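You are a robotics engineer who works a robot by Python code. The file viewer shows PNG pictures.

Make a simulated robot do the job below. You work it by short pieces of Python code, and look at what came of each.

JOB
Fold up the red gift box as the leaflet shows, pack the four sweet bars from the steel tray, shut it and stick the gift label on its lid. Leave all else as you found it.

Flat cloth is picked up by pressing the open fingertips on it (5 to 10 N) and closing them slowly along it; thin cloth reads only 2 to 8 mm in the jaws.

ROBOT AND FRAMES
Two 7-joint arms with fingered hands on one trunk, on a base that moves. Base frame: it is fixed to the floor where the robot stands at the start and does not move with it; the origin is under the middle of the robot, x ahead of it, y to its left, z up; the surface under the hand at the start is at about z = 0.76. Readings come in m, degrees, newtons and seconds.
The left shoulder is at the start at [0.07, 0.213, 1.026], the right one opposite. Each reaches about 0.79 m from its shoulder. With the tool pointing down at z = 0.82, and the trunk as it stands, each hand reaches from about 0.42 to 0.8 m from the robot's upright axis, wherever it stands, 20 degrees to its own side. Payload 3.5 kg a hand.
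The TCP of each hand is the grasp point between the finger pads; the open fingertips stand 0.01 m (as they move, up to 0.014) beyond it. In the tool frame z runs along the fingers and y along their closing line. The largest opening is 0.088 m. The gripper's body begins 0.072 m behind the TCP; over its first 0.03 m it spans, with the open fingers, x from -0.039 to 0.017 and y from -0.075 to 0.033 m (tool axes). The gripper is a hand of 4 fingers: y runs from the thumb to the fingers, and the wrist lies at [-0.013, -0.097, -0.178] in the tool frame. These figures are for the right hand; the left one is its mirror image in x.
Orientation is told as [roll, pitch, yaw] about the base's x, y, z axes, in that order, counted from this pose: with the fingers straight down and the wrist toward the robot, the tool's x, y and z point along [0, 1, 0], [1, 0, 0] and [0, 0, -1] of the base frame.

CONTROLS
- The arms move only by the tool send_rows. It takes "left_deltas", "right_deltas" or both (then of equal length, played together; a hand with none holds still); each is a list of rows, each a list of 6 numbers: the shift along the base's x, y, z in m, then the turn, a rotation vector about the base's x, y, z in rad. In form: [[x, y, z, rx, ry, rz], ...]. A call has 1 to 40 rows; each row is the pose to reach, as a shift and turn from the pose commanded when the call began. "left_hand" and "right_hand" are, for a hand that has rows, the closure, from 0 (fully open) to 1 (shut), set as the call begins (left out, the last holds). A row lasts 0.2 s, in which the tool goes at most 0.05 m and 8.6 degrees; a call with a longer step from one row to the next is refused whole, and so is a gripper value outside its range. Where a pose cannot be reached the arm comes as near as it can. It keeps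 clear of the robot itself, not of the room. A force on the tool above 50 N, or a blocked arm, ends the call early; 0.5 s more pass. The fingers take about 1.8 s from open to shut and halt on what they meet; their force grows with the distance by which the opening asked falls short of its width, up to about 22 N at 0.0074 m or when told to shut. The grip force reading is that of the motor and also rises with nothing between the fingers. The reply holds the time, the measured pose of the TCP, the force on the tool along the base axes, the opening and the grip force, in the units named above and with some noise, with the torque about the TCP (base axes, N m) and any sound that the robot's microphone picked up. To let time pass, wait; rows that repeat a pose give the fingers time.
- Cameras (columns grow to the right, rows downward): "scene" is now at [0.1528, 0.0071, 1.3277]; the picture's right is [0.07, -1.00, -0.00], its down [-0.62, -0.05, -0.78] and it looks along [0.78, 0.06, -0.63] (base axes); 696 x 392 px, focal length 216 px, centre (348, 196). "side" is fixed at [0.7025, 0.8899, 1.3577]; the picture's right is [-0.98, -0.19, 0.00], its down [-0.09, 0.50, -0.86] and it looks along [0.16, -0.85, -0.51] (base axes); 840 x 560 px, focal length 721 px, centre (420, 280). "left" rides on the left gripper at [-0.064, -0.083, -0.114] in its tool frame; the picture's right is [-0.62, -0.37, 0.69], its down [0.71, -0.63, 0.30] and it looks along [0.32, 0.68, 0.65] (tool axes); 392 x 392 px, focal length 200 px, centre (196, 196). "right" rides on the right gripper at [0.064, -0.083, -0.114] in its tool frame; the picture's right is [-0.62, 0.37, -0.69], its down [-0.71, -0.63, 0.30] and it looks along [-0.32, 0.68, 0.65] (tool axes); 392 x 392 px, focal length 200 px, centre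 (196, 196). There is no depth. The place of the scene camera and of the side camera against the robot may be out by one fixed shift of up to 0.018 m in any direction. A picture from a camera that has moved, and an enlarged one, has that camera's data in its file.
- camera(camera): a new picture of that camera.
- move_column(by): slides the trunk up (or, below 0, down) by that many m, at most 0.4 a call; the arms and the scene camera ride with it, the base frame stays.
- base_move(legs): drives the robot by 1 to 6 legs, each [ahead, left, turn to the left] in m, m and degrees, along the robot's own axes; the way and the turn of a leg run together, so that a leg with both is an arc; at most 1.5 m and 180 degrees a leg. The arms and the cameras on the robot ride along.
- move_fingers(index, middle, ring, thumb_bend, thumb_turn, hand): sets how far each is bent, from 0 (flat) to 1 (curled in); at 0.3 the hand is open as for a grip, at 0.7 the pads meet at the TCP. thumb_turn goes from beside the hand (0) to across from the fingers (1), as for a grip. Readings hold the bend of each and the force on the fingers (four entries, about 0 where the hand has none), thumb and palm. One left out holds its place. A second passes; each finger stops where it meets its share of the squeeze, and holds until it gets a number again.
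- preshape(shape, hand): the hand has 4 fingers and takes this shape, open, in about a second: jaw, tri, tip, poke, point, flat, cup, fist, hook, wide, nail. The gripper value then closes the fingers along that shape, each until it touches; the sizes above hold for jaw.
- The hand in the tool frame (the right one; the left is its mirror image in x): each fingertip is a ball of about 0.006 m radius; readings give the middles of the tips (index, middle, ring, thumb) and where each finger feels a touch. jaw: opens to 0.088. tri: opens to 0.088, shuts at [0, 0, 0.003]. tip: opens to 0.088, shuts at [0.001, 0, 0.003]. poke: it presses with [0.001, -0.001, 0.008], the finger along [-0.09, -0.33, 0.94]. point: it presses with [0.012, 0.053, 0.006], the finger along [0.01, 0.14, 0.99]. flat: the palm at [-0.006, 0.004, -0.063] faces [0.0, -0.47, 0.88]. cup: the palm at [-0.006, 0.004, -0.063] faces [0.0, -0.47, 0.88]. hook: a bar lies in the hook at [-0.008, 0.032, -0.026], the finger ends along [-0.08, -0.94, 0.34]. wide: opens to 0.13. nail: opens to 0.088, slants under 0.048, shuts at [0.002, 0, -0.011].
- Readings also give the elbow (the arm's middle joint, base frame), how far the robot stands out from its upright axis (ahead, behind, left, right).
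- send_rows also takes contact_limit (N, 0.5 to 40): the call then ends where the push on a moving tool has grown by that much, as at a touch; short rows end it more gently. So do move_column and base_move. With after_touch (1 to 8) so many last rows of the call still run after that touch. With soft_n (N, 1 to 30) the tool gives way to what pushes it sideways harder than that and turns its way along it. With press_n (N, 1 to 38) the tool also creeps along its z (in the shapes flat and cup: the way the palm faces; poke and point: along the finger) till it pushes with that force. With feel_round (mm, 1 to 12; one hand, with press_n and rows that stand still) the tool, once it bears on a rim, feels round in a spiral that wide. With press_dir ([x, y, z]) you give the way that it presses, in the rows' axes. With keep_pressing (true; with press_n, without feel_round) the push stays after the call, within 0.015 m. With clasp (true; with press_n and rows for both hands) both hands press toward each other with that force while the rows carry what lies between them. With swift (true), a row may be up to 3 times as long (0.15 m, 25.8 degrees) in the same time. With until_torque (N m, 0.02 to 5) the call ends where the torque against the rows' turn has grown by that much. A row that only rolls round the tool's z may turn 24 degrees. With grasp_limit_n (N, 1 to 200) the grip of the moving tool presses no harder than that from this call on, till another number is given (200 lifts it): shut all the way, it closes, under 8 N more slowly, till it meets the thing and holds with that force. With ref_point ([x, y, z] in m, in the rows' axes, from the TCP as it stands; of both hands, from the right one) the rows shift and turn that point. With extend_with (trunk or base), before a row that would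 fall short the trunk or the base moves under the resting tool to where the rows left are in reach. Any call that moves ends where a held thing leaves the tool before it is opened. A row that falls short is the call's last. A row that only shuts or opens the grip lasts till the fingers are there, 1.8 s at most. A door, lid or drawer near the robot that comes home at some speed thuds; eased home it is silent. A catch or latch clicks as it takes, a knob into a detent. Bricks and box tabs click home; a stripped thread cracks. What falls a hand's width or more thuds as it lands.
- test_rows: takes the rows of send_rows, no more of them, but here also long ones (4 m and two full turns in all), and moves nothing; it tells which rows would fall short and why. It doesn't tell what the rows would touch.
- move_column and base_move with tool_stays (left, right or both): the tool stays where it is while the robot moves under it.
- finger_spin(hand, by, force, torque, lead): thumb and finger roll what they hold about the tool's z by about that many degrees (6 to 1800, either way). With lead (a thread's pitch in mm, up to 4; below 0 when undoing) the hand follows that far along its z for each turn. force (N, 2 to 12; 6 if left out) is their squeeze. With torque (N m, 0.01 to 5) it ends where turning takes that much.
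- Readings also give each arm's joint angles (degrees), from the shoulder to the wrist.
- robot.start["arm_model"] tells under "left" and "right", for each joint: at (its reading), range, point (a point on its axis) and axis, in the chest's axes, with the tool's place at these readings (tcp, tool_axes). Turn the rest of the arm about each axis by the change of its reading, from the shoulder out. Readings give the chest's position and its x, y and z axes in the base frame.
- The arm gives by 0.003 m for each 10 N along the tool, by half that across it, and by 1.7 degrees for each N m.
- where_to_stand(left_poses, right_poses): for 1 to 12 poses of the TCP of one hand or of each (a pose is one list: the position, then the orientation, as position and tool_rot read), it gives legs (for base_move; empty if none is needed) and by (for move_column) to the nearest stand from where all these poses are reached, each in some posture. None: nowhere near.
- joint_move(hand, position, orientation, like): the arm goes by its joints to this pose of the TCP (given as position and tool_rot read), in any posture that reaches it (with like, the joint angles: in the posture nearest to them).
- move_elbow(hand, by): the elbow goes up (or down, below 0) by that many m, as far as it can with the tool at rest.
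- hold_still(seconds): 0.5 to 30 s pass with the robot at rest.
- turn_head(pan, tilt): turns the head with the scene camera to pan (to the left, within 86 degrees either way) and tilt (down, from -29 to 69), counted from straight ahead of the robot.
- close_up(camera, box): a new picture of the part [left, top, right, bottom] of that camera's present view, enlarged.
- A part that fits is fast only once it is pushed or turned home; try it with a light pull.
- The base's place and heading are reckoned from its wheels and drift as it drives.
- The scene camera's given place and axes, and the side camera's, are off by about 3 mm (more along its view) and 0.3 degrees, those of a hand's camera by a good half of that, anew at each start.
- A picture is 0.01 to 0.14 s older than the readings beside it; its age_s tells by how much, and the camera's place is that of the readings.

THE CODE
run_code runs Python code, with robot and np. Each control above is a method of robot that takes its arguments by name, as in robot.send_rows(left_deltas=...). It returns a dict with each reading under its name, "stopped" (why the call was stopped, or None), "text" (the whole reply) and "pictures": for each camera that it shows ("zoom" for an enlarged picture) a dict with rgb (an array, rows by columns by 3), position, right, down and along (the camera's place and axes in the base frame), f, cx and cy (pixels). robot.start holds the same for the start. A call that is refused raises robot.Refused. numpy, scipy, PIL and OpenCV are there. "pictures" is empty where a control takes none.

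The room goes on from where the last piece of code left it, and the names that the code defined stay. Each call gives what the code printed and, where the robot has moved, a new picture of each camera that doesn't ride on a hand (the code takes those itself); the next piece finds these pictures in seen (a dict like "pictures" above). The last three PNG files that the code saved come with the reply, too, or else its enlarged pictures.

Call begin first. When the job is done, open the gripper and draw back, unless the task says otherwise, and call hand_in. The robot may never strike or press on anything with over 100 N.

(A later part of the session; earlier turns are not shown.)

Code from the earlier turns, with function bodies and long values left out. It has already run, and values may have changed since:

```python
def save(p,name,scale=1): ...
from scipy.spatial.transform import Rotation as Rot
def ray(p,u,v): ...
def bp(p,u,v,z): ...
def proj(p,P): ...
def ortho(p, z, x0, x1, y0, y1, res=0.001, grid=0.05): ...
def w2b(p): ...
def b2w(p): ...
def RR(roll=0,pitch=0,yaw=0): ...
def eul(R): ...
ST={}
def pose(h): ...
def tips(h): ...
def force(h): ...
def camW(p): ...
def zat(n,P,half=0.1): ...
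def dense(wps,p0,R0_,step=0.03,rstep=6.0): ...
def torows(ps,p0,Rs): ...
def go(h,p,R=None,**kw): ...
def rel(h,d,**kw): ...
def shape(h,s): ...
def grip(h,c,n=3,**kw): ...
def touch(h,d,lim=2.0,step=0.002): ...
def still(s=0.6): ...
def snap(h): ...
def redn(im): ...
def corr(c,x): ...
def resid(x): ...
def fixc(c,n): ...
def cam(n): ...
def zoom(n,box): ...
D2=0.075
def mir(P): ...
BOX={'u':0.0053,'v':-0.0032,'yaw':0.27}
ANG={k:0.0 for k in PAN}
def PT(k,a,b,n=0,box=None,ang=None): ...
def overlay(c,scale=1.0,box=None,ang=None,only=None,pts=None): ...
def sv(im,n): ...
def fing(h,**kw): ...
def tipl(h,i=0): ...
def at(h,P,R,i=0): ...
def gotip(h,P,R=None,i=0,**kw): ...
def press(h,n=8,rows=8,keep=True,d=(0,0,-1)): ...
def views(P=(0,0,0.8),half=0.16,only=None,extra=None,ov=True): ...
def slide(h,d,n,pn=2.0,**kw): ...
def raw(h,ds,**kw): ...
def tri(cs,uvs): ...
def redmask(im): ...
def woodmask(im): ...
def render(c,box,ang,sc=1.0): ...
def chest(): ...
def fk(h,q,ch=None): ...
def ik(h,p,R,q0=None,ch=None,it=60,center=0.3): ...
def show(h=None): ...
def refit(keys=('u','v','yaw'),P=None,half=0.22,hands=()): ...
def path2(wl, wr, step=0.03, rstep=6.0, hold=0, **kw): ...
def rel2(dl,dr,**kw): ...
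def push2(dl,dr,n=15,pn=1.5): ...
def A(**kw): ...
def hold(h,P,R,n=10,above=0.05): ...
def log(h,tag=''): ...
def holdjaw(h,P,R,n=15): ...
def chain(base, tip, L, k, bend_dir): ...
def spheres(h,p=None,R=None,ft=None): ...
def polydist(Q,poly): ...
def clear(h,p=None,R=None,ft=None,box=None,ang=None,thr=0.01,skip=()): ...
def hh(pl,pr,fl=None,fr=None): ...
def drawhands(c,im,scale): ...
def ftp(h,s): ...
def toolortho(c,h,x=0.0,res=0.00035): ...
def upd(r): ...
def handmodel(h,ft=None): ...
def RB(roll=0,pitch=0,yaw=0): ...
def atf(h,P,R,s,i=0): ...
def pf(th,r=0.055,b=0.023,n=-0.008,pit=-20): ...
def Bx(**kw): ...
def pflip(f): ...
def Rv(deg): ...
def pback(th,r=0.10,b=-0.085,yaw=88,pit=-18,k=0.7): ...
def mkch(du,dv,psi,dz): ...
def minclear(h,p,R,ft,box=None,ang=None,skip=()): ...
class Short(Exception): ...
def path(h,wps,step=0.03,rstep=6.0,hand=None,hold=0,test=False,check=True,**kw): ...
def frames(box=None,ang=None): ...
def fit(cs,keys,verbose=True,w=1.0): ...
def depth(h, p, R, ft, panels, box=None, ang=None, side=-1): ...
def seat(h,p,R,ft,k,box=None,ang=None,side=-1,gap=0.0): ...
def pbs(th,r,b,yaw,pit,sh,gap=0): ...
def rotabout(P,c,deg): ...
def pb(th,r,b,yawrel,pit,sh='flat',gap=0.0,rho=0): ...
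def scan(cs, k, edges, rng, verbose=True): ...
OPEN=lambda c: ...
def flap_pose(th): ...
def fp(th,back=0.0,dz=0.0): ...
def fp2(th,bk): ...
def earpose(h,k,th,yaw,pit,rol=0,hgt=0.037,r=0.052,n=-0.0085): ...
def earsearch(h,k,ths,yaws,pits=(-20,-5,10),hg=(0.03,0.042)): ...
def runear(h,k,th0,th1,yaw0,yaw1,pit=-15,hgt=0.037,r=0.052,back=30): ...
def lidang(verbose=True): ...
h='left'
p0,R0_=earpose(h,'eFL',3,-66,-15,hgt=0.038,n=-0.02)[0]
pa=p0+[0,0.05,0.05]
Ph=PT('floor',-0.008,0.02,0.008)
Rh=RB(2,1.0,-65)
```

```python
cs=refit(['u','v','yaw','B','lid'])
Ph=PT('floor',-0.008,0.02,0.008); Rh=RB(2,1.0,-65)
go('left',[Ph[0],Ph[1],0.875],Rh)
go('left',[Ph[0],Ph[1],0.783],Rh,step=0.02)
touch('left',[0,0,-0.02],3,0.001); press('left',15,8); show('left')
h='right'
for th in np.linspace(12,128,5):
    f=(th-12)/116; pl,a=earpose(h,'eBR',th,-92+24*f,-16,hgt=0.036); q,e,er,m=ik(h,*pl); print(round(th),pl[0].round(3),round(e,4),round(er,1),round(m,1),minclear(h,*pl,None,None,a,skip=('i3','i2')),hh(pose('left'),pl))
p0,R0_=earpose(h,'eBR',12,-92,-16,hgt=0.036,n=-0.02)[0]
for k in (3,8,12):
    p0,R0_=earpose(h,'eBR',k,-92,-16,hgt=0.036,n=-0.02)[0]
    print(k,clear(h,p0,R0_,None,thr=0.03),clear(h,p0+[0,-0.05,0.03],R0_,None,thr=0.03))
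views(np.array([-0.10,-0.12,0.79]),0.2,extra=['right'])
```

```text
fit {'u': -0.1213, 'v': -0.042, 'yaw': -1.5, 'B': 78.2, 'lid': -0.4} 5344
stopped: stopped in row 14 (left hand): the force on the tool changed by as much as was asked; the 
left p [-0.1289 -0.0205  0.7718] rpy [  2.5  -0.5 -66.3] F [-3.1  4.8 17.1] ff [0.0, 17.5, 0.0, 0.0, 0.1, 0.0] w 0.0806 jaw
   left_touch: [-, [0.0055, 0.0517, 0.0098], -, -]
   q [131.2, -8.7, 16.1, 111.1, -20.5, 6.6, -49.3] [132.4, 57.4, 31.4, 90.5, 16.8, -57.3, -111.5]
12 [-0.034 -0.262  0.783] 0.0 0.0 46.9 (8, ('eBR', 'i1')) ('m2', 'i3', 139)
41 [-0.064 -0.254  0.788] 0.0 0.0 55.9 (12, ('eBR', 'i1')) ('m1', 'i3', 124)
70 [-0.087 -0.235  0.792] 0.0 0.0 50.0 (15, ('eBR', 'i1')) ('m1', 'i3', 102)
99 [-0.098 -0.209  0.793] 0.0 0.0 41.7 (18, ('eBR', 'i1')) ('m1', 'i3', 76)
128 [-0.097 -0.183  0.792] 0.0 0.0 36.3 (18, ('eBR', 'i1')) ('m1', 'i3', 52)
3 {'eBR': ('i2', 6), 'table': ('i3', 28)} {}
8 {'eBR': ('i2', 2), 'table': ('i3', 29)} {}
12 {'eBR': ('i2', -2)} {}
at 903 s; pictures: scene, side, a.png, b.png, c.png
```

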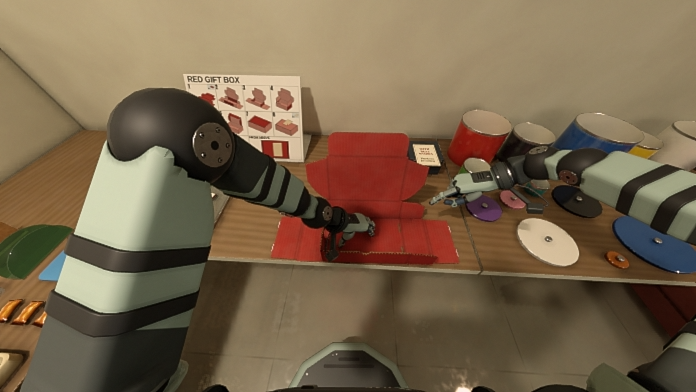

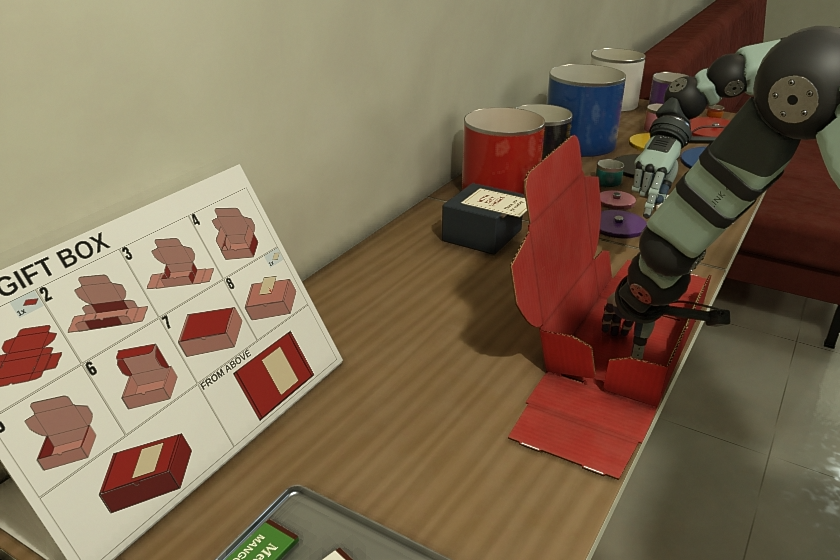

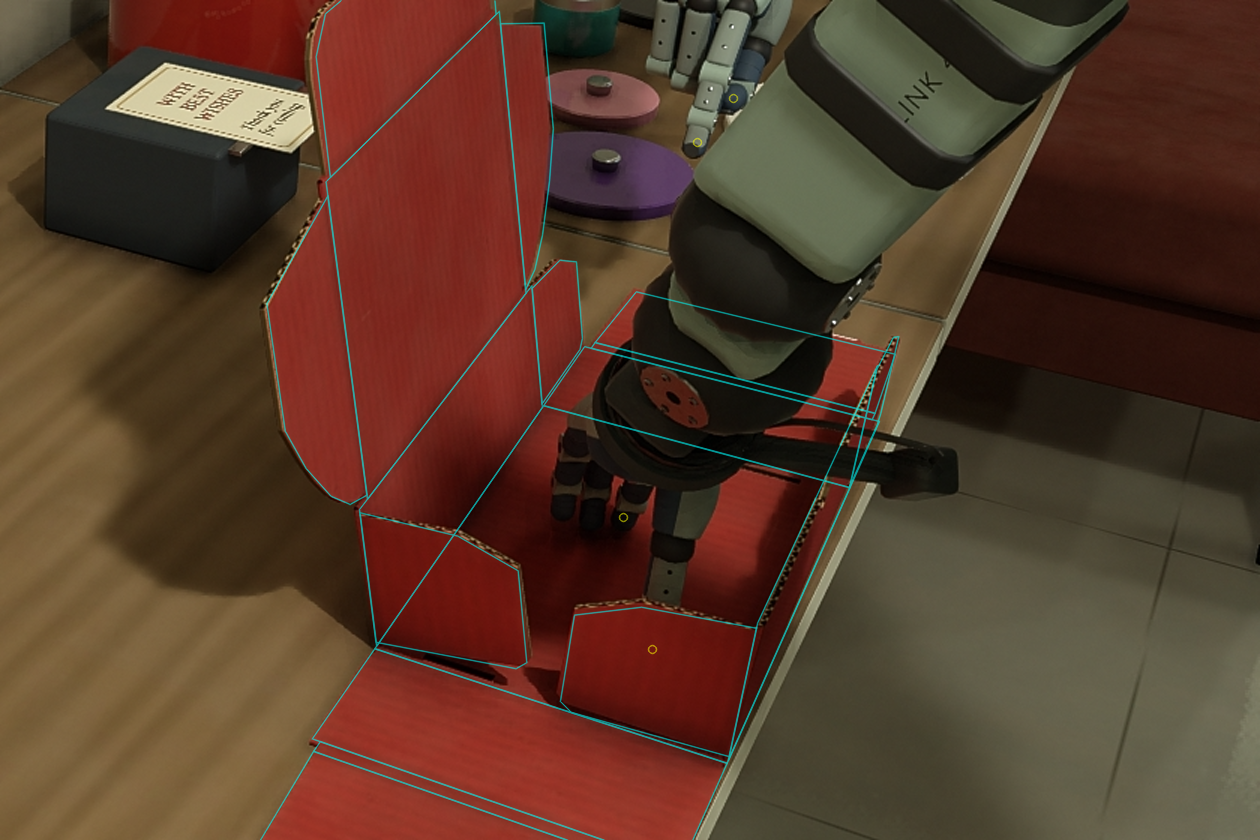

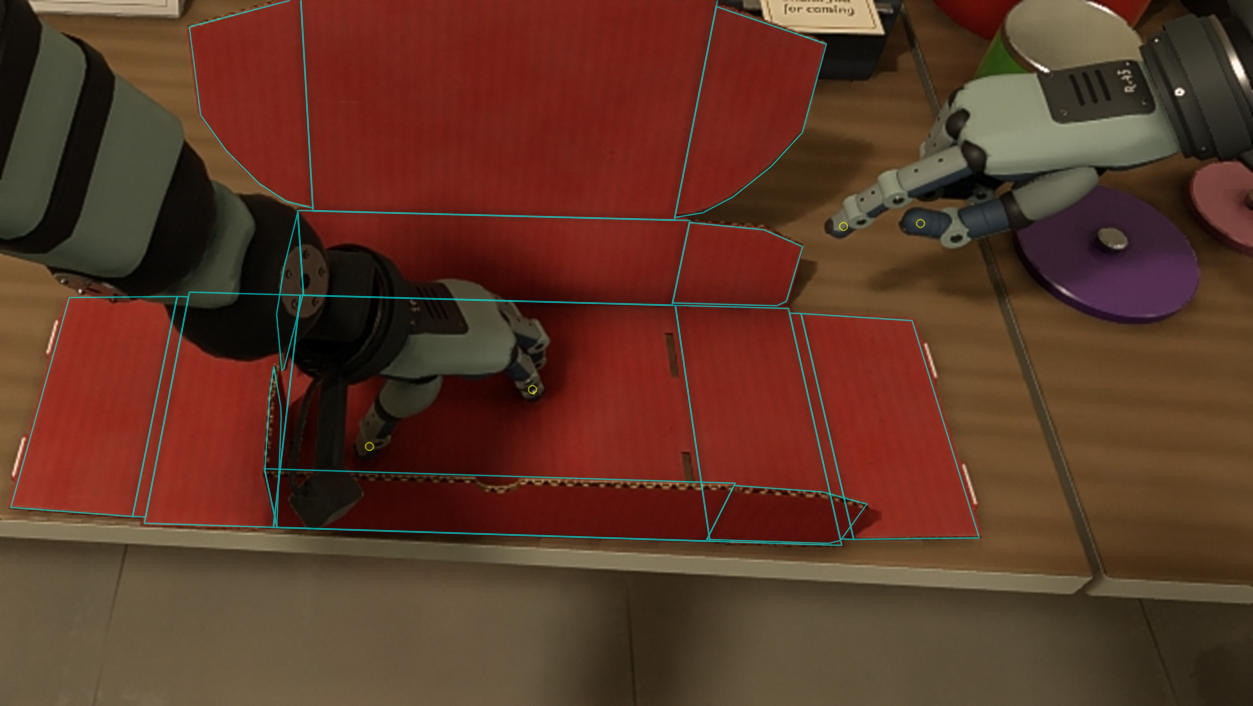

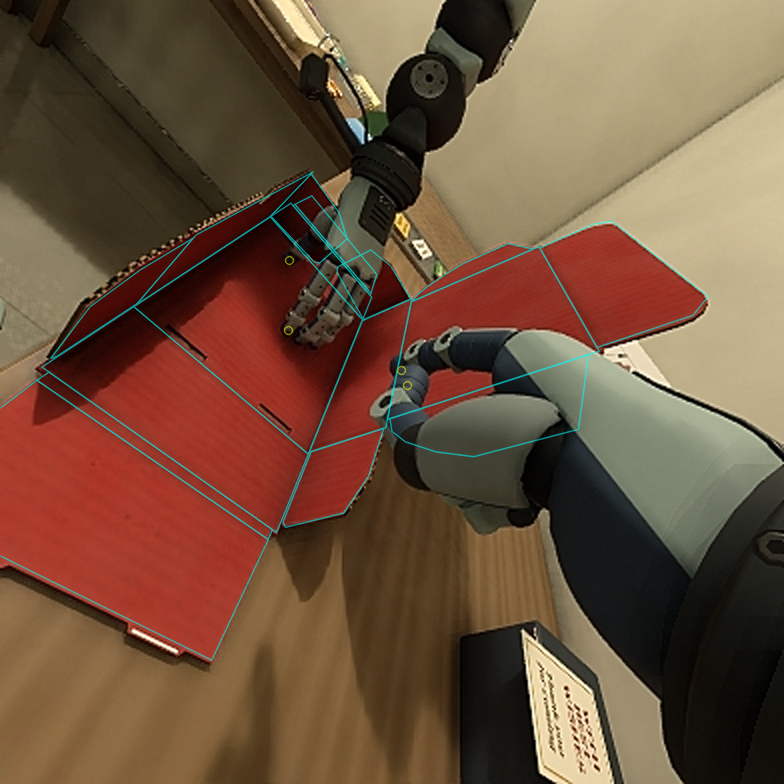

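```python
print(tips('left').round(4))
rel('left',[0,0,0.007],step=0.003)
go('left',pose('left')[0],RB(2,-2.2,-65)); print(tips('left').round(4))
touch('left',[0,0,-0.015],3,0.001); press('left',15,8); show('left')
```

```text
[[-0.1132 -0.0675  0.7704]
 [-0.1002 -0.061   0.7688]
 [-0.0872 -0.0572  0.7726]
 [-0.1497  0.0251  0.7701]]
[[-0.1139 -0.0662  0.7718]
 [-0.1022 -0.0607  0.771 ]
 [-0.088  -0.0558  0.7738]
 [-0.1506  0.0271  0.7689]]
stopped: stopped in row 4 (left hand): the force on the tool changed by as much as was asked; the c
left p [-0.1297 -0.0177  0.7712] rpy [  1.9  -1.8 -66.7] F [-1.2  3.5 14. ] ff [0.0, 4.2, 0.0, 0.1, 9.7, 0.2] w 0.0777 jaw
   left_touch: [-, [0.006, 0.0523, 0.0088], -, [-0.0038, -0.0557, 0.006]]
   q [130.4, -7.3, 15.5, 111.5, -22.1, 7.1, -51.2] [132.5, 57.4, 31.4, 90.6, 16.8, -57.2, -111.5]
at 912 s; pictures: scene, side
```

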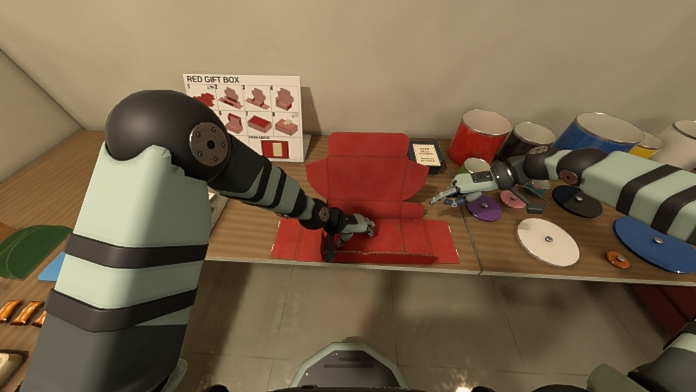

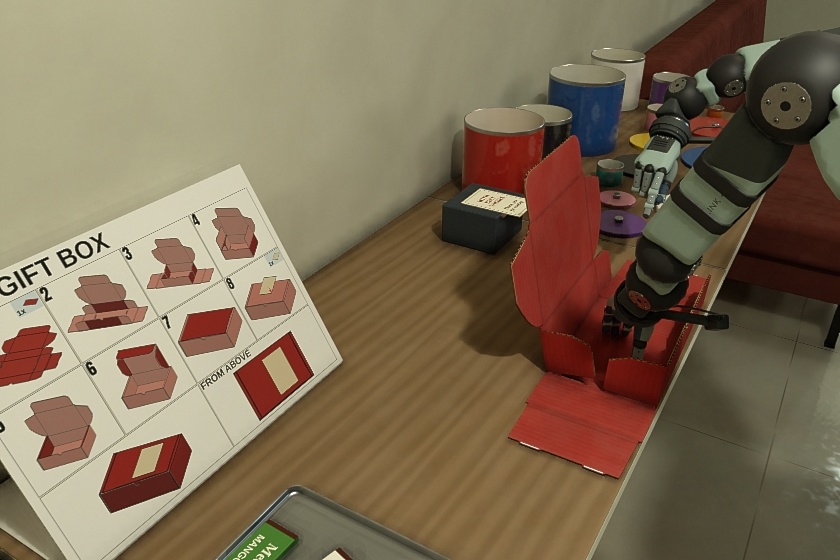

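```python
h='right'
p0,R0_=earpose(h,'eBR',2,-92,-16,hgt=0.036,n=-0.02)[0]
go(h,p0+[0,-0.06,0.07],R0_,step=0.02)
runear('right','eBR',2,128,-92,-68,pit=-16,hgt=0.036,back=42)
ANG['eBR']=86
p0,R0_=earpose(h,'eFR',3,-66,-15,hgt=0.038,n=-0.02)[0]
pa=p0+[0,-0.05,0.05]
print(ik(h,pa,R0_)[1:],ik(h,p0,R0_)[1:],minclear(h,p0,R0_,None))
for th in np.linspace(3,128,5):
    f=(th-3)/125; pl,a=earpose(h,'eFR',th,-66-14*f,-15,hgt=0.038); q,e,er,m=ik(h,*pl); print(round(th),pl[0].round(3),round(e,4),round(er,1),round(m,1),minclear(h,*pl,None,None,a,skip=('i3','i2')),hh(pose('left'),pl))
views(np.array([-0.10,-0.12,0.79]),0.2)
```

```text
2 (7, ('eBR', 'i1'));   34 (11, ('eBR', 'i1'));   65 (15, ('eBR', 'i1'));   96 (18, ('eBR', 'i1'));   128 (18, ('eBR', 'i1'));
128 F [-0.7 -0.3 -0.1] ff [0.9, 0.0, 0.0, 0.1, 0.1, 0.1] hold [-0.8  1.8 15.7]
back F [ 1.2 -1.2  0.8] ff [0.0, 0.0, 0.0, 0.0, 0.0, 0.0] hold [ 0.3  0.8 14.3]
(np.float64(2.3055512673781017e-16), np.float64(1.3815807786255106e-14), np.float64(21.102774232404897)) (np.float64(2.7894008272968645e-16), np.float64(5.1754646986211055e-14), np.float64(15.79509402163481)) (10, ('eFR', 'i2'))
3 [-0.218 -0.258  0.786] 0.0 0.0 17.8 (13, ('eFR', 'i1')) ('i2', 'i3', 157)
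34 [-0.187 -0.254  0.786] 0.0 0.0 25.1 (16, ('eFR', 'i1')) ('i2', 'i3', 140)
66 [-0.162 -0.237  0.786] 0.0 0.0 29.9 (17, ('eFR', 'i1')) ('i2', 'i3', 115)
97 [-0.149 -0.21   0.786] 0.0 0.0 31.7 (16, ('eFR', 'i1')) ('i2', 'i3', 87)
128 [-0.151 -0.183  0.786] 0.0 0.0 30.8 (12, ('eFR', 'i1')) ('i2', 'i3', 63)
at 932 s; pictures: scene, side, a.png, b.png
```

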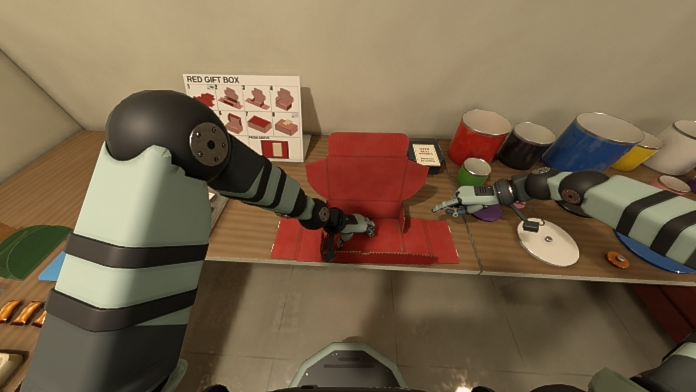

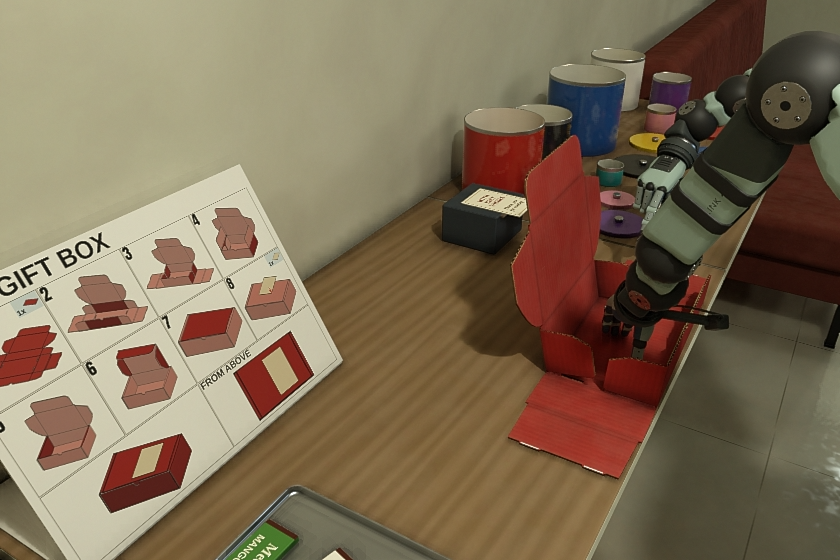

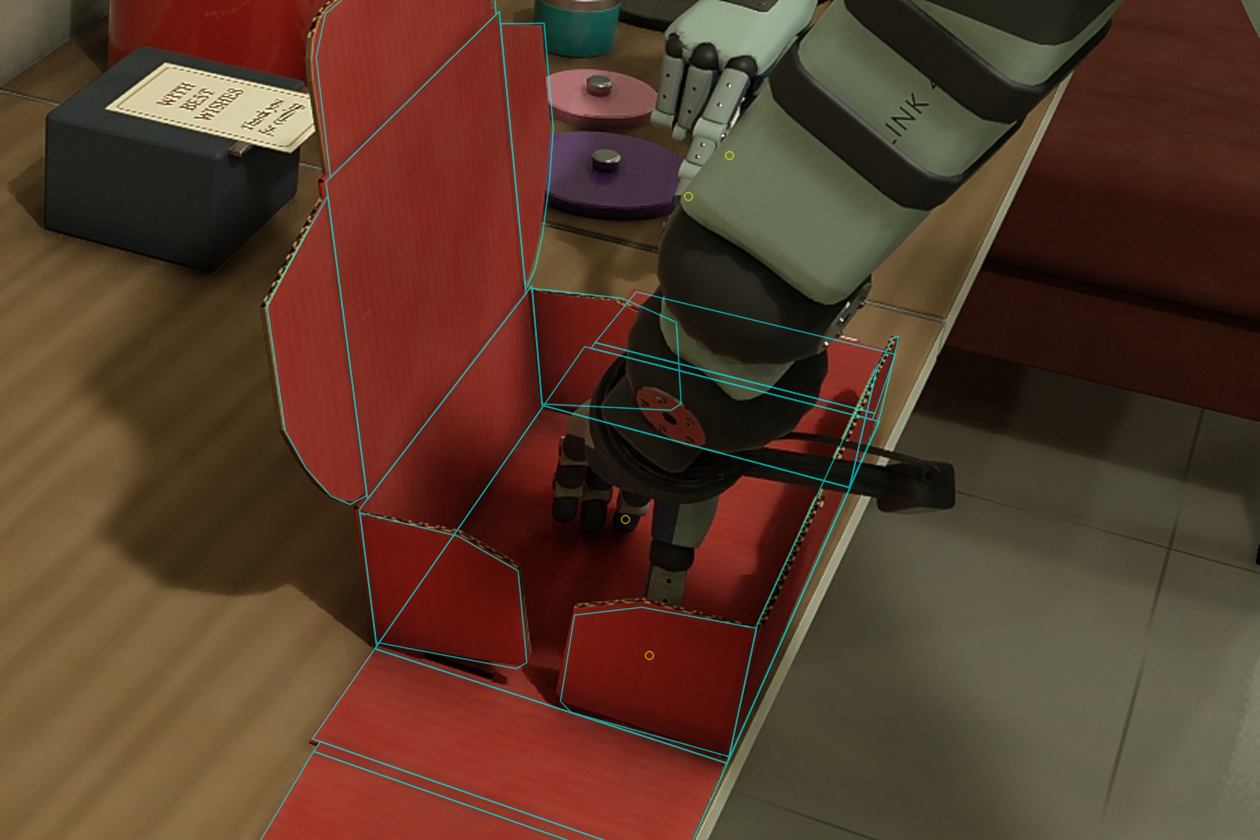

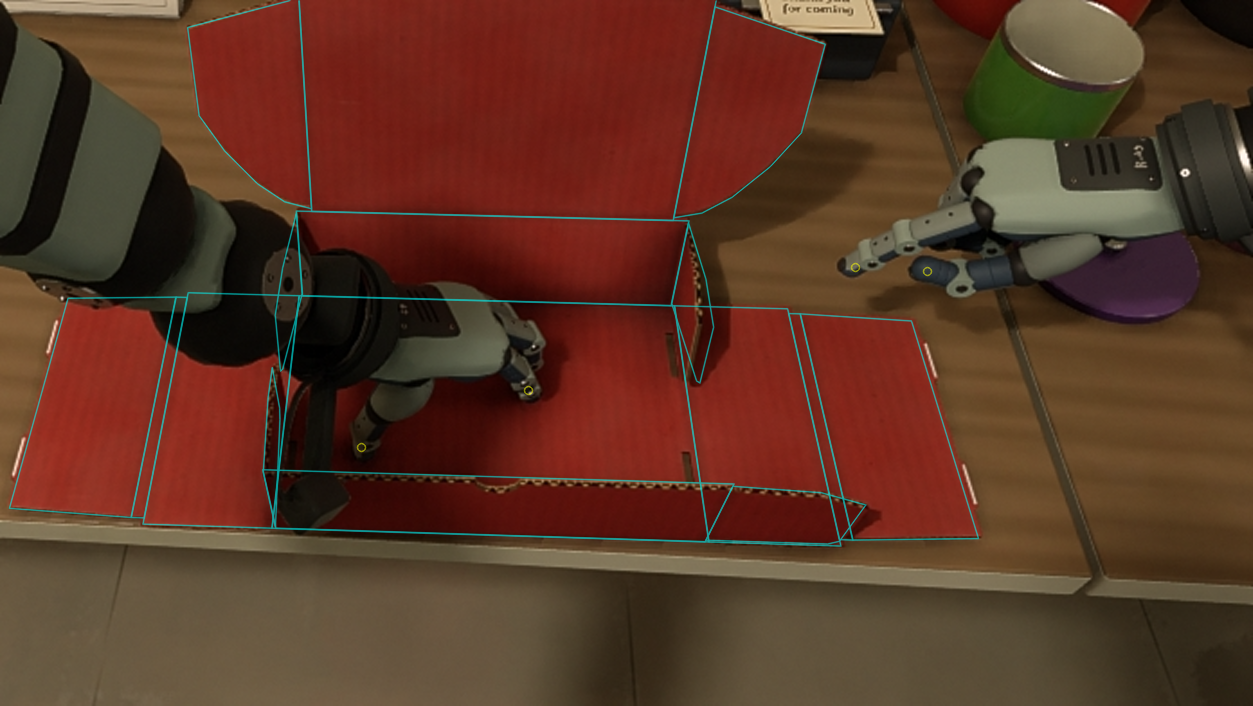

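```python
h='right'; ANG['eBR']=91
path(h,[(pose(h)[0]+[0,-0.03,0.02],None),(pa+[0,0,0.02],R0_)],step=0.02)
runear('right','eFR',3,126,-66,-80,pit=-15,hgt=0.038,back=42)
ANG['eFR']=87
rel('right',[0.0,-0.04,0.04])
views(np.array([-0.10,-0.08,0.79]),0.2,extra=['right'])
```

```text
3 (13, ('eFR', 'i1'));   34 (16, ('eFR', 'i1'));   64 (17, ('eFR', 'i1'));   95 (16, ('eFR', 'i1'));   126 (12, ('eFR', 'i1'));
126 F [ 0.6 -0.5  0.3] ff [0.7, 0.0, 0.1, 0.1, 0.1, 0.0] hold [-0.5  1.9 14.2]
back F [0.3 0.3 0.4] ff [0.0, 0.0, 0.0, 0.1, 0.0, 0.0] hold [-1.4  0.8 15.5]
at 956 s; pictures: scene, side, a.png, b.png, c.png
```

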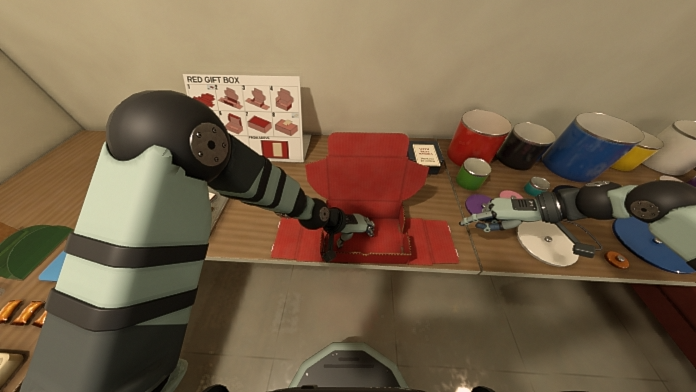

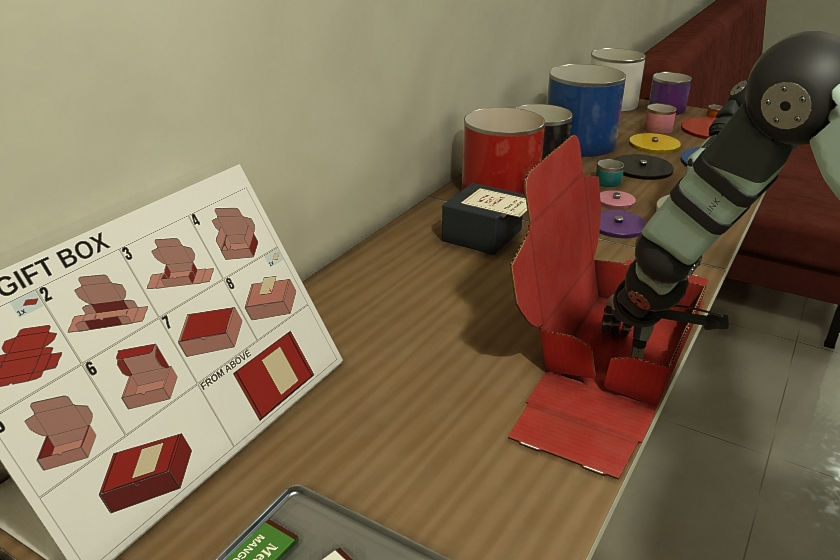

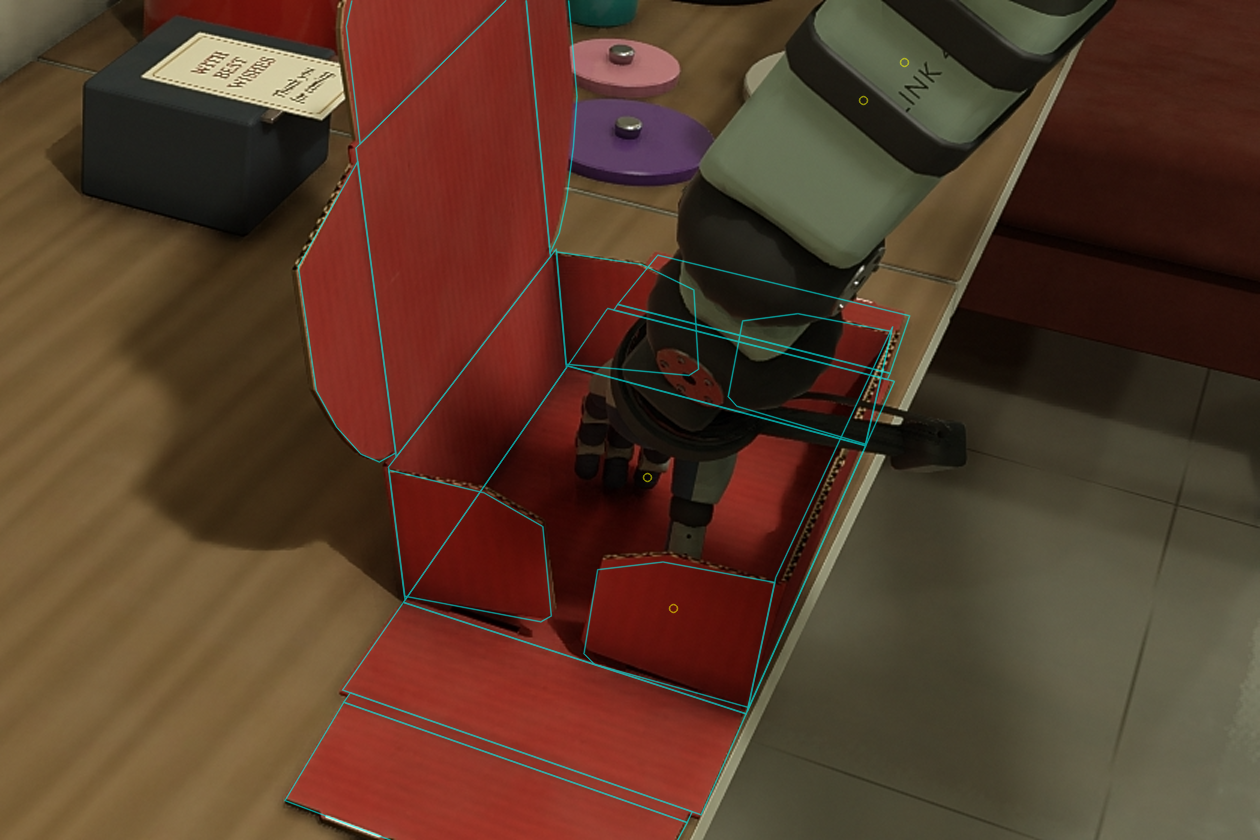

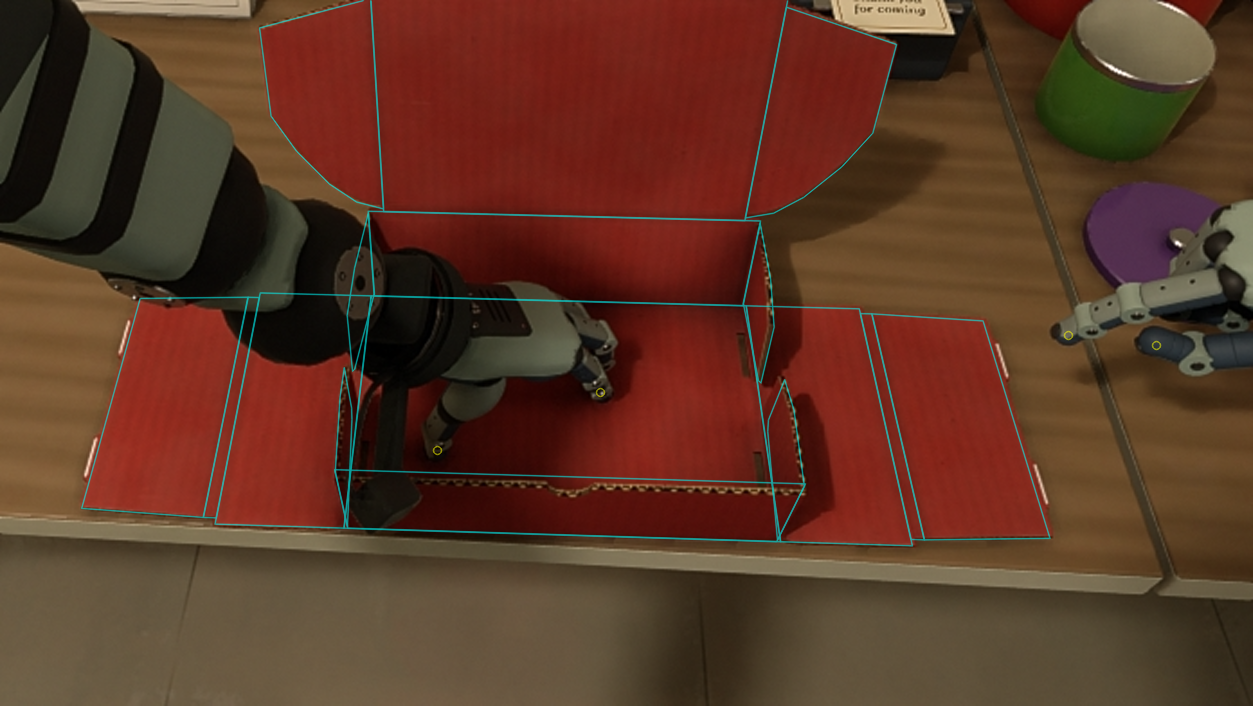

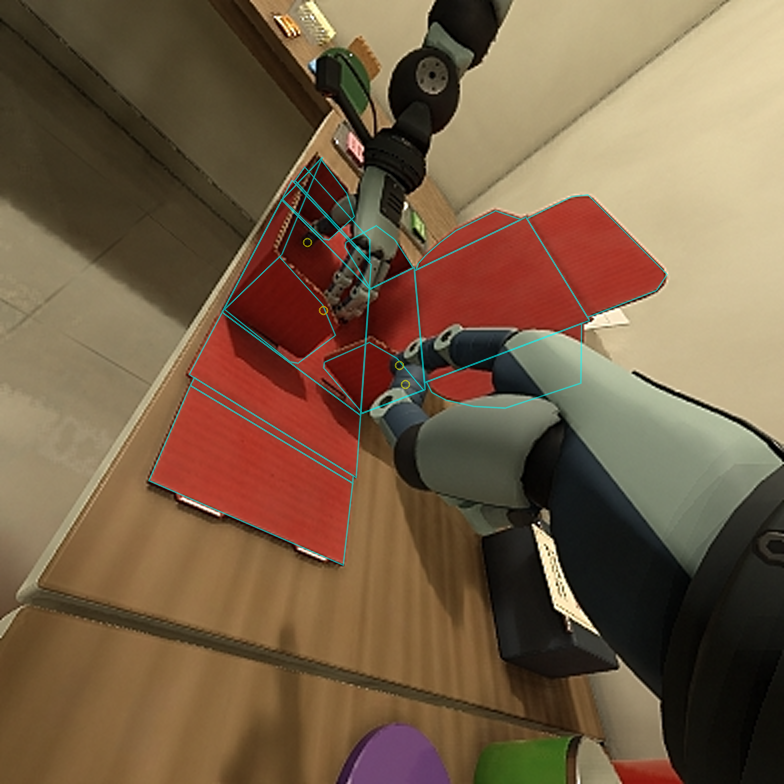

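```python
ANG['F']=87
Pp=PT('F',-(D2+0.047),0.025,-0.001)
for yaw in (0,-10):
  for pit in (0,-10,10):
    R=RB(0,pit,yaw)
    print(yaw,pit,[ (np.round(ik('left',Pp+[0,0,dz],R)[1],4),round(ik('left',Pp+[0,0,dz],R)[3],1)) for dz in (0,0.03,0.06)])
# flat right hand near the right panel edge
for pit in (0,-5,-10,-15):
    pl=atf('right',PT('floor',-0.03,-0.275,0.0055),RB(0,pit,90),'flat',1)
    print(pit,pl[0].round(3),ik('right',*pl)[1:],clear('right',*pl,ftp('right','flat'),thr=0.02))
C,r,t=spheres('right',*pl,ftp('right','flat'))
for c,rr,tt in zip(C,r,t): 
    if tt[0] in 'mtpwc': print(tt,c.round(3),round(rr,3),end=' | ')
```

```text
0 0 [(np.float64(0.0), np.float64(13.7)), (np.float64(0.0), np.float64(15.6)), (np.float64(0.0), np.float64(15.5))]
0 -10 [(np.float64(0.0), np.float64(3.8)), (np.float64(0.0), np.float64(7.4)), (np.float64(0.0), np.float64(10.5))]
0 10 [(np.float64(0.0), np.float64(20.1)), (np.float64(0.0), np.float64(21.4)), (np.float64(0.0), np.float64(21.6))]
-10 0 [(np.float64(0.0), np.float64(14.3)), (np.float64(0.0), np.float64(13.4)), (np.float64(0.0), np.float64(13.2))]
-10 -10 [(np.float64(0.0), np.float64(9.5)), (np.float64(0.0), np.float64(7.9)), (np.float64(0.0), np.float64(7.2))]
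-10 10 [(np.float64(0.0), np.float64(20.6)), (np.float64(0.0), np.float64(20.1)), (np.float64(0.0), np.float64(20.4))]
0 [-0.17  -0.405  0.753] (np.float64(2.9893669801409083e-16), np.float64(1.2928977068101898e-14), np.float64(40.89324173013574)) {'IR': ('m3', 11), 'table': ('m3', 3)}
-5 [-0.17  -0.403  0.745] (np.float64(5.551115123125783e-17), np.float64(1.5460827721229812e-14), np.float64(44.96431641498506)) {'IR': ('m3', 11), 'table': ('m3', 3)}
-10 [-0.17  -0.401  0.738] (np.float64(7.850462293418876e-17), np.float64(3.9007044682804493e-14), np.float64(44.69650471177897)) {'IR': ('m3', 11), 'table': ('m3', 3)}
-15 [-0.17  -0.398  0.731] (np.float64(3.925231146709438e-16), np.float64(1.9041318845836507e-14), np.float64(42.806628413221226)) {'IR': ('m3', 11), 'table': ('m3', 3)}
m1 [-0.16  -0.388  0.801] 0.008 | m1 [-0.16  -0.377  0.799] 0.008 | m1 [-0.16  -0.367  0.798] 0.008 | m1 [-0.16  -0.356  0.797] 0.007 | m1 [-0.159 -0.346  0.796] 0.007 | m2 [-0.159 -0.346  0.796] 0.007 | m2 [-0.159 -0.339  0.791] 0.007 | m2 [-0.159 -0.332  0.786] 0.007 | m2 [-0.159 -0.325  0.782] 0.006 | m3 [-0.159 -0.325  0.782] 0.006 | m3 [-0.159 -0.321  0.775] 0.006 | m3 [-0.158 -0.316  0.768] 0.006 | t1 [-0.174 -0.438  0.797] 0.014 | t1 [-0.178 -0.428  0.795] 0.013 | t1 [-0.181 -0.417  0.793] 0.012 | t1 [-0.185 -0.406  0.79 ] 0.011 | t2 [-0.185 -0.406  0.79 ] 0.008 | t2 [-0.189 -0.397  0.789] 0.008 | t2 [-0.192 -0.388  0.787] 0.008 | t2 [-0.195 -0.379  0.785] 0.008 | t3 [-0.195 -0.379  0.785] 0.008 | t3 [-0.199 -0.37   0.783] 0.007 | t3 [-0.202 -0.361  0.781] 0.007 | palm [-0.176 -0.397  0.806] 0.011 | palm [-0.175 -0.409  0.808] 0.013 | palm [-0.174 -0.421  0.809] 0.014 | palm [-0.173 -0.433  0.811] 0.016 | palm [-0.172 -0.445  0.812] 0.017 | palm [-0.171 -0.457  0.814] 0.019 | palm [-0.16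  -0.398  0.806] 0.011 | palm [-0.16  -0.41   0.808] 0.013 | palm [-0.16  -0.422  0.809] 0.014 | palm [-0.161 -0.434  0.811] 0.016 | palm [-0.161 -0.446  0.812] 0.017 | palm [-0.161 -0.458  0.814] 0.019 | palm [-0.142 -0.398  0.806] 0.011 | palm [-0.143 -0.41   0.808] 0.013 | palm [-0.145 -0.422  0.809] 0.014 | palm [-0.147 -0.434  0.811] 0.016 | palm [-0.149 -0.446  0.812] 0.017 | palm [-0.15  -0.458  0.814] 0.019 | wrist [-0.16  -0.489  0.838] 0.037 | wrist [-0.16  -0.505  0.851] 0.038 | wrist [-0.16  -0.521  0.864] 0.039 | wrist [-0.16  -0.538  0.877] 0.04 | cam [-0.192 -0.497  0.833] 0.008 | cam [-0.208 -0.502  0.831] 0.008 | cam [-0.223 -0.507  0.828] 0.008 | cam [-0.239 -0.513  0.826] 0.008 | cam [-0.241 -0.514  0.823] 0.017 |
at 956 s; pictures: none, as the robot has not moved
```

```python
rel('left',[0,0,0.02],step=0.005); rel('left',[0,0,0.075])
Rp=RB(0,0,0)
go('left',Pp+[0,0,0.06],Rp,hand=0.45)
go('right',[-0.17,-0.41,0.84],RB(0,-8,90)); shape('right','flat'); still(1.0)
print(np.array(ST['right_fingertips']))
go('left',Pp,Rp,step=0.012,contact_limit=4)
grip('left',1.0,6,grasp_limit_n=12); still(0.6); show('left')
pl=at('right',PT('floor',-0.03,-0.278,0.012),RB(0,-8,90),1); go('right',*pl,step=0.02); print(tips('right').round(3))
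views(np.array([-0.10,-0.14,0.79]),0.22,extra=['right'])
```

```text
[[ 0.0097  0.081  -0.0201]
 [-0.009   0.0893 -0.0168]
 [-0.027   0.0797 -0.0171]
 [ 0.0364  0.0466 -0.0405]]
left p [-0.1992 -0.0169  0.8089] rpy [ 0.2  0.1 -1.4] F [ 0.6 -0.5 -0.4] ff [6.8, 3.4, 1.6, 0.1, 11.7, 0.0] w 0.0001 jaw
   left_touch: [[-0.0054, 0.0, 0.0034], [0.0103, -0.0011, 0.0036], [0.0229, -0.0016, 0.0008], [-0.0003, -0.004, 0.0017]]
   q [138.4, -14.7, 56.8, 128.3, 53.7, 12.8, 44.4] [146.1, 62.3, 9.7, 83.3, 43.5, -68.2, -151.8]
[[-0.178 -0.325  0.776]
 [-0.158 -0.316  0.774]
 [-0.14  -0.324  0.776]
 [-0.202 -0.359  0.791]]
at 975 s; pictures: scene, side, a.png, b.png, c.png
```

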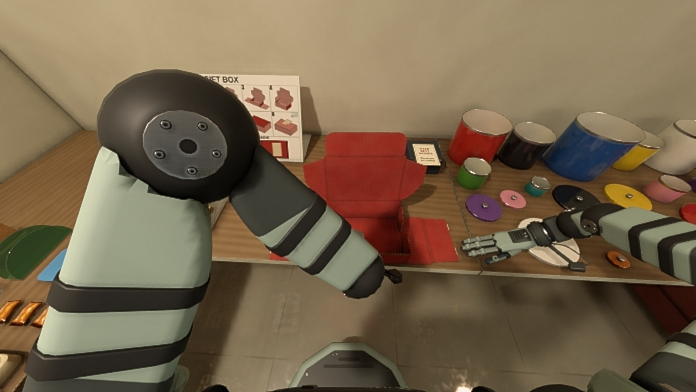

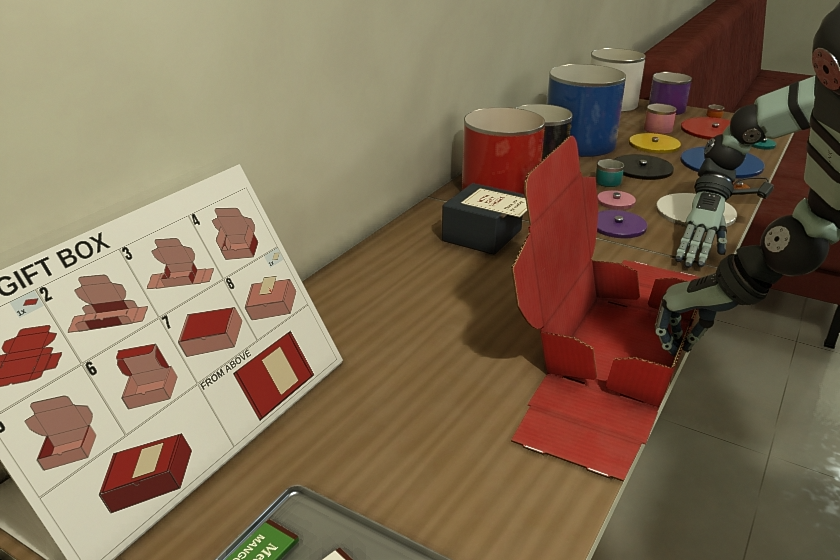

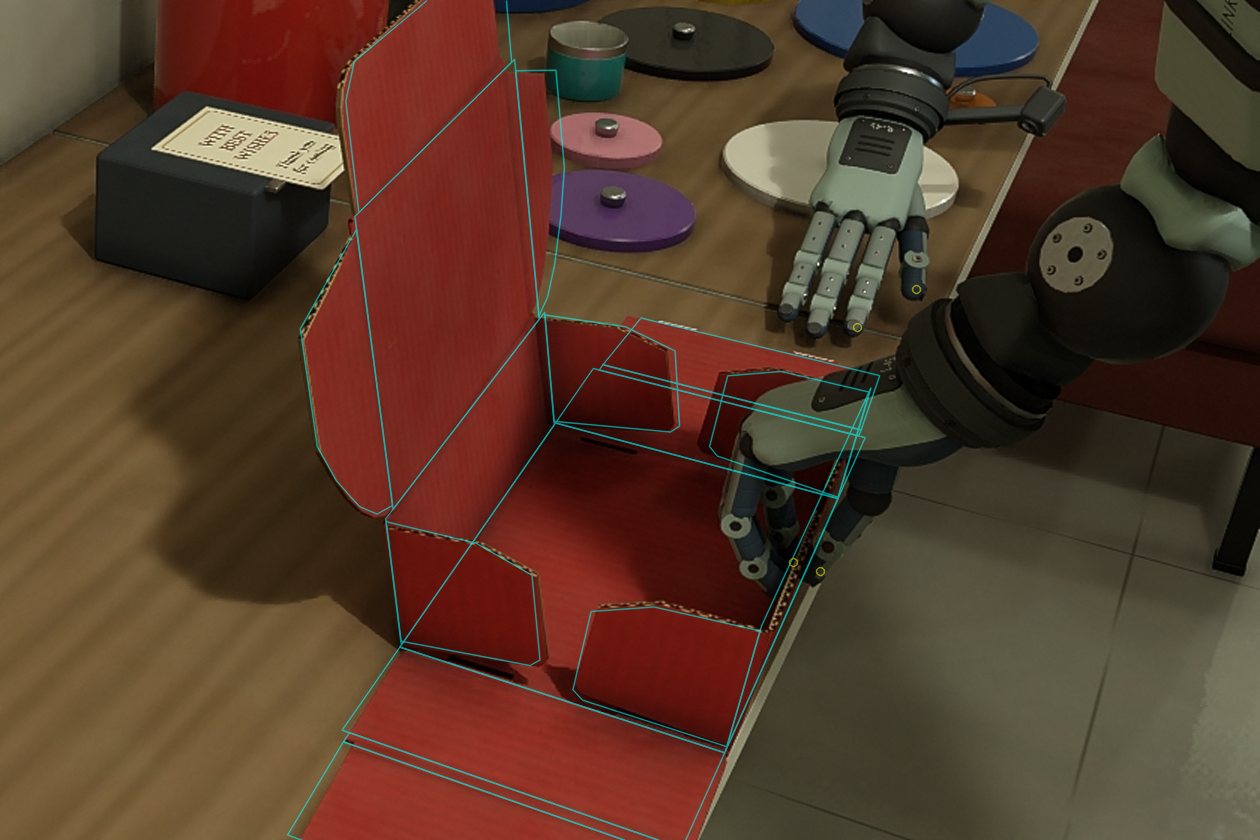

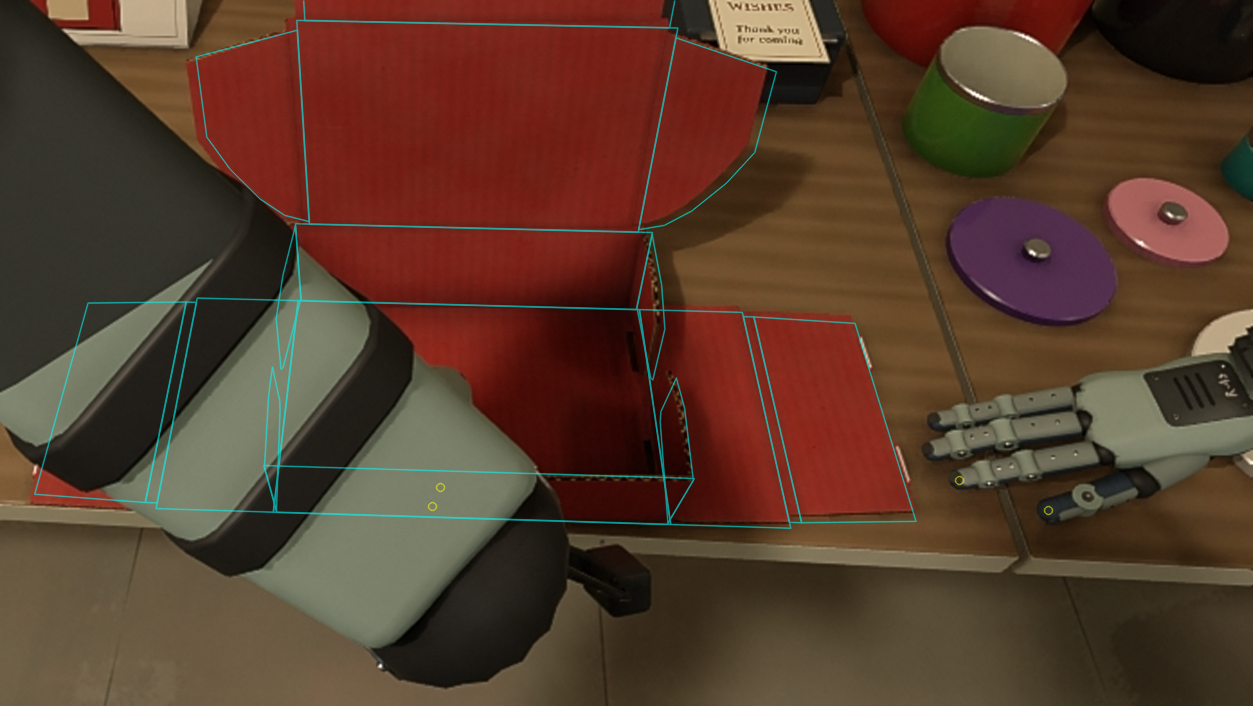

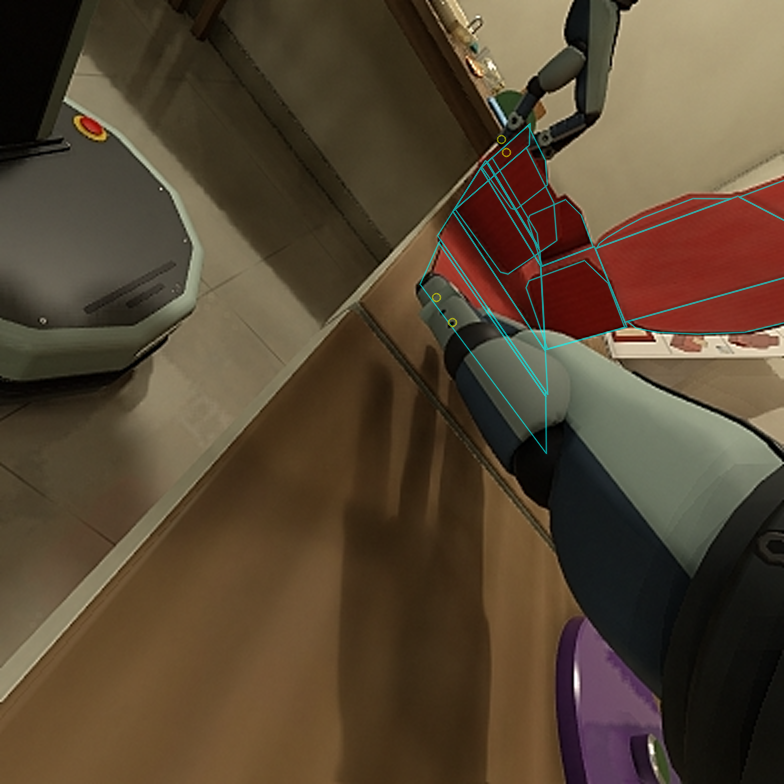

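```python
cs=refit(['u','v','yaw'])
def tiltposes(h,degs):
    p,R=pose(h); c=PT('floor',D2,0,-0.003); ax=frames()['floor'][0][:,1]
    out=[]
    for d in degs:
        Q=Rot.from_rotvec(ax*np.radians(d)).as_matrix(); out.append((c+Q@(p-c),Q@R))
    return out
PL0=pose('left'); BOX0=dict(BOX)
TP=tiltposes('left',np.linspace(2,13,6))
path('left',TP,step=0.006,rstep=2.5,hold=2); show('left')
BOX['pitch']=12; BOX['dz']=0.075*np.sin(np.radians(12)); BOX['u']+=0.0016
cs=refit(['u','v','yaw','pitch','dz','roll'])
print([PT('IR',a,-0.258,-0.002).round(3) for a in(-0.06,-0.03,0)])
views(np.array([-0.10,-0.14,0.79]),0.22,extra=['right'])
```

```text
fit {'u': -0.1203, 'v': -0.0414, 'yaw': -0.2} 3938
left p [-0.183  -0.0141  0.8422] rpy [-0.2 13.4 -1.5] F [-0.2 -0.2  0.1] ff [7.1, 3.1, 1.2, 0.0, 11.7, 0.0] w 0.0001 jaw
   left_touch: [[-0.0053, -0.0001, 0.0045], [0.0104, -0.0006, 0.003], [0.0224, -0.0014, 0.0007], [-0.0003, -0.0046, 0.0018]]
   q [138.9, -2.9, 56.2, 119.2, 47.4, -6.2, 25.6] [125.8, 65.3, 16.6, 81.4, 28.6, -61.7, -148.3]
fit {'u': -0.1185, 'v': -0.0399, 'yaw': 0.3, 'pitch': 12.8, 'dz': 0.0149, 'roll': -0.3} 6482
[array([-0.176, -0.298,  0.791]), array([-0.146, -0.298,  0.784]), array([-0.117, -0.298,  0.777])]
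at 978 s; pictures: scene, side, a.png, b.png, c.png
```

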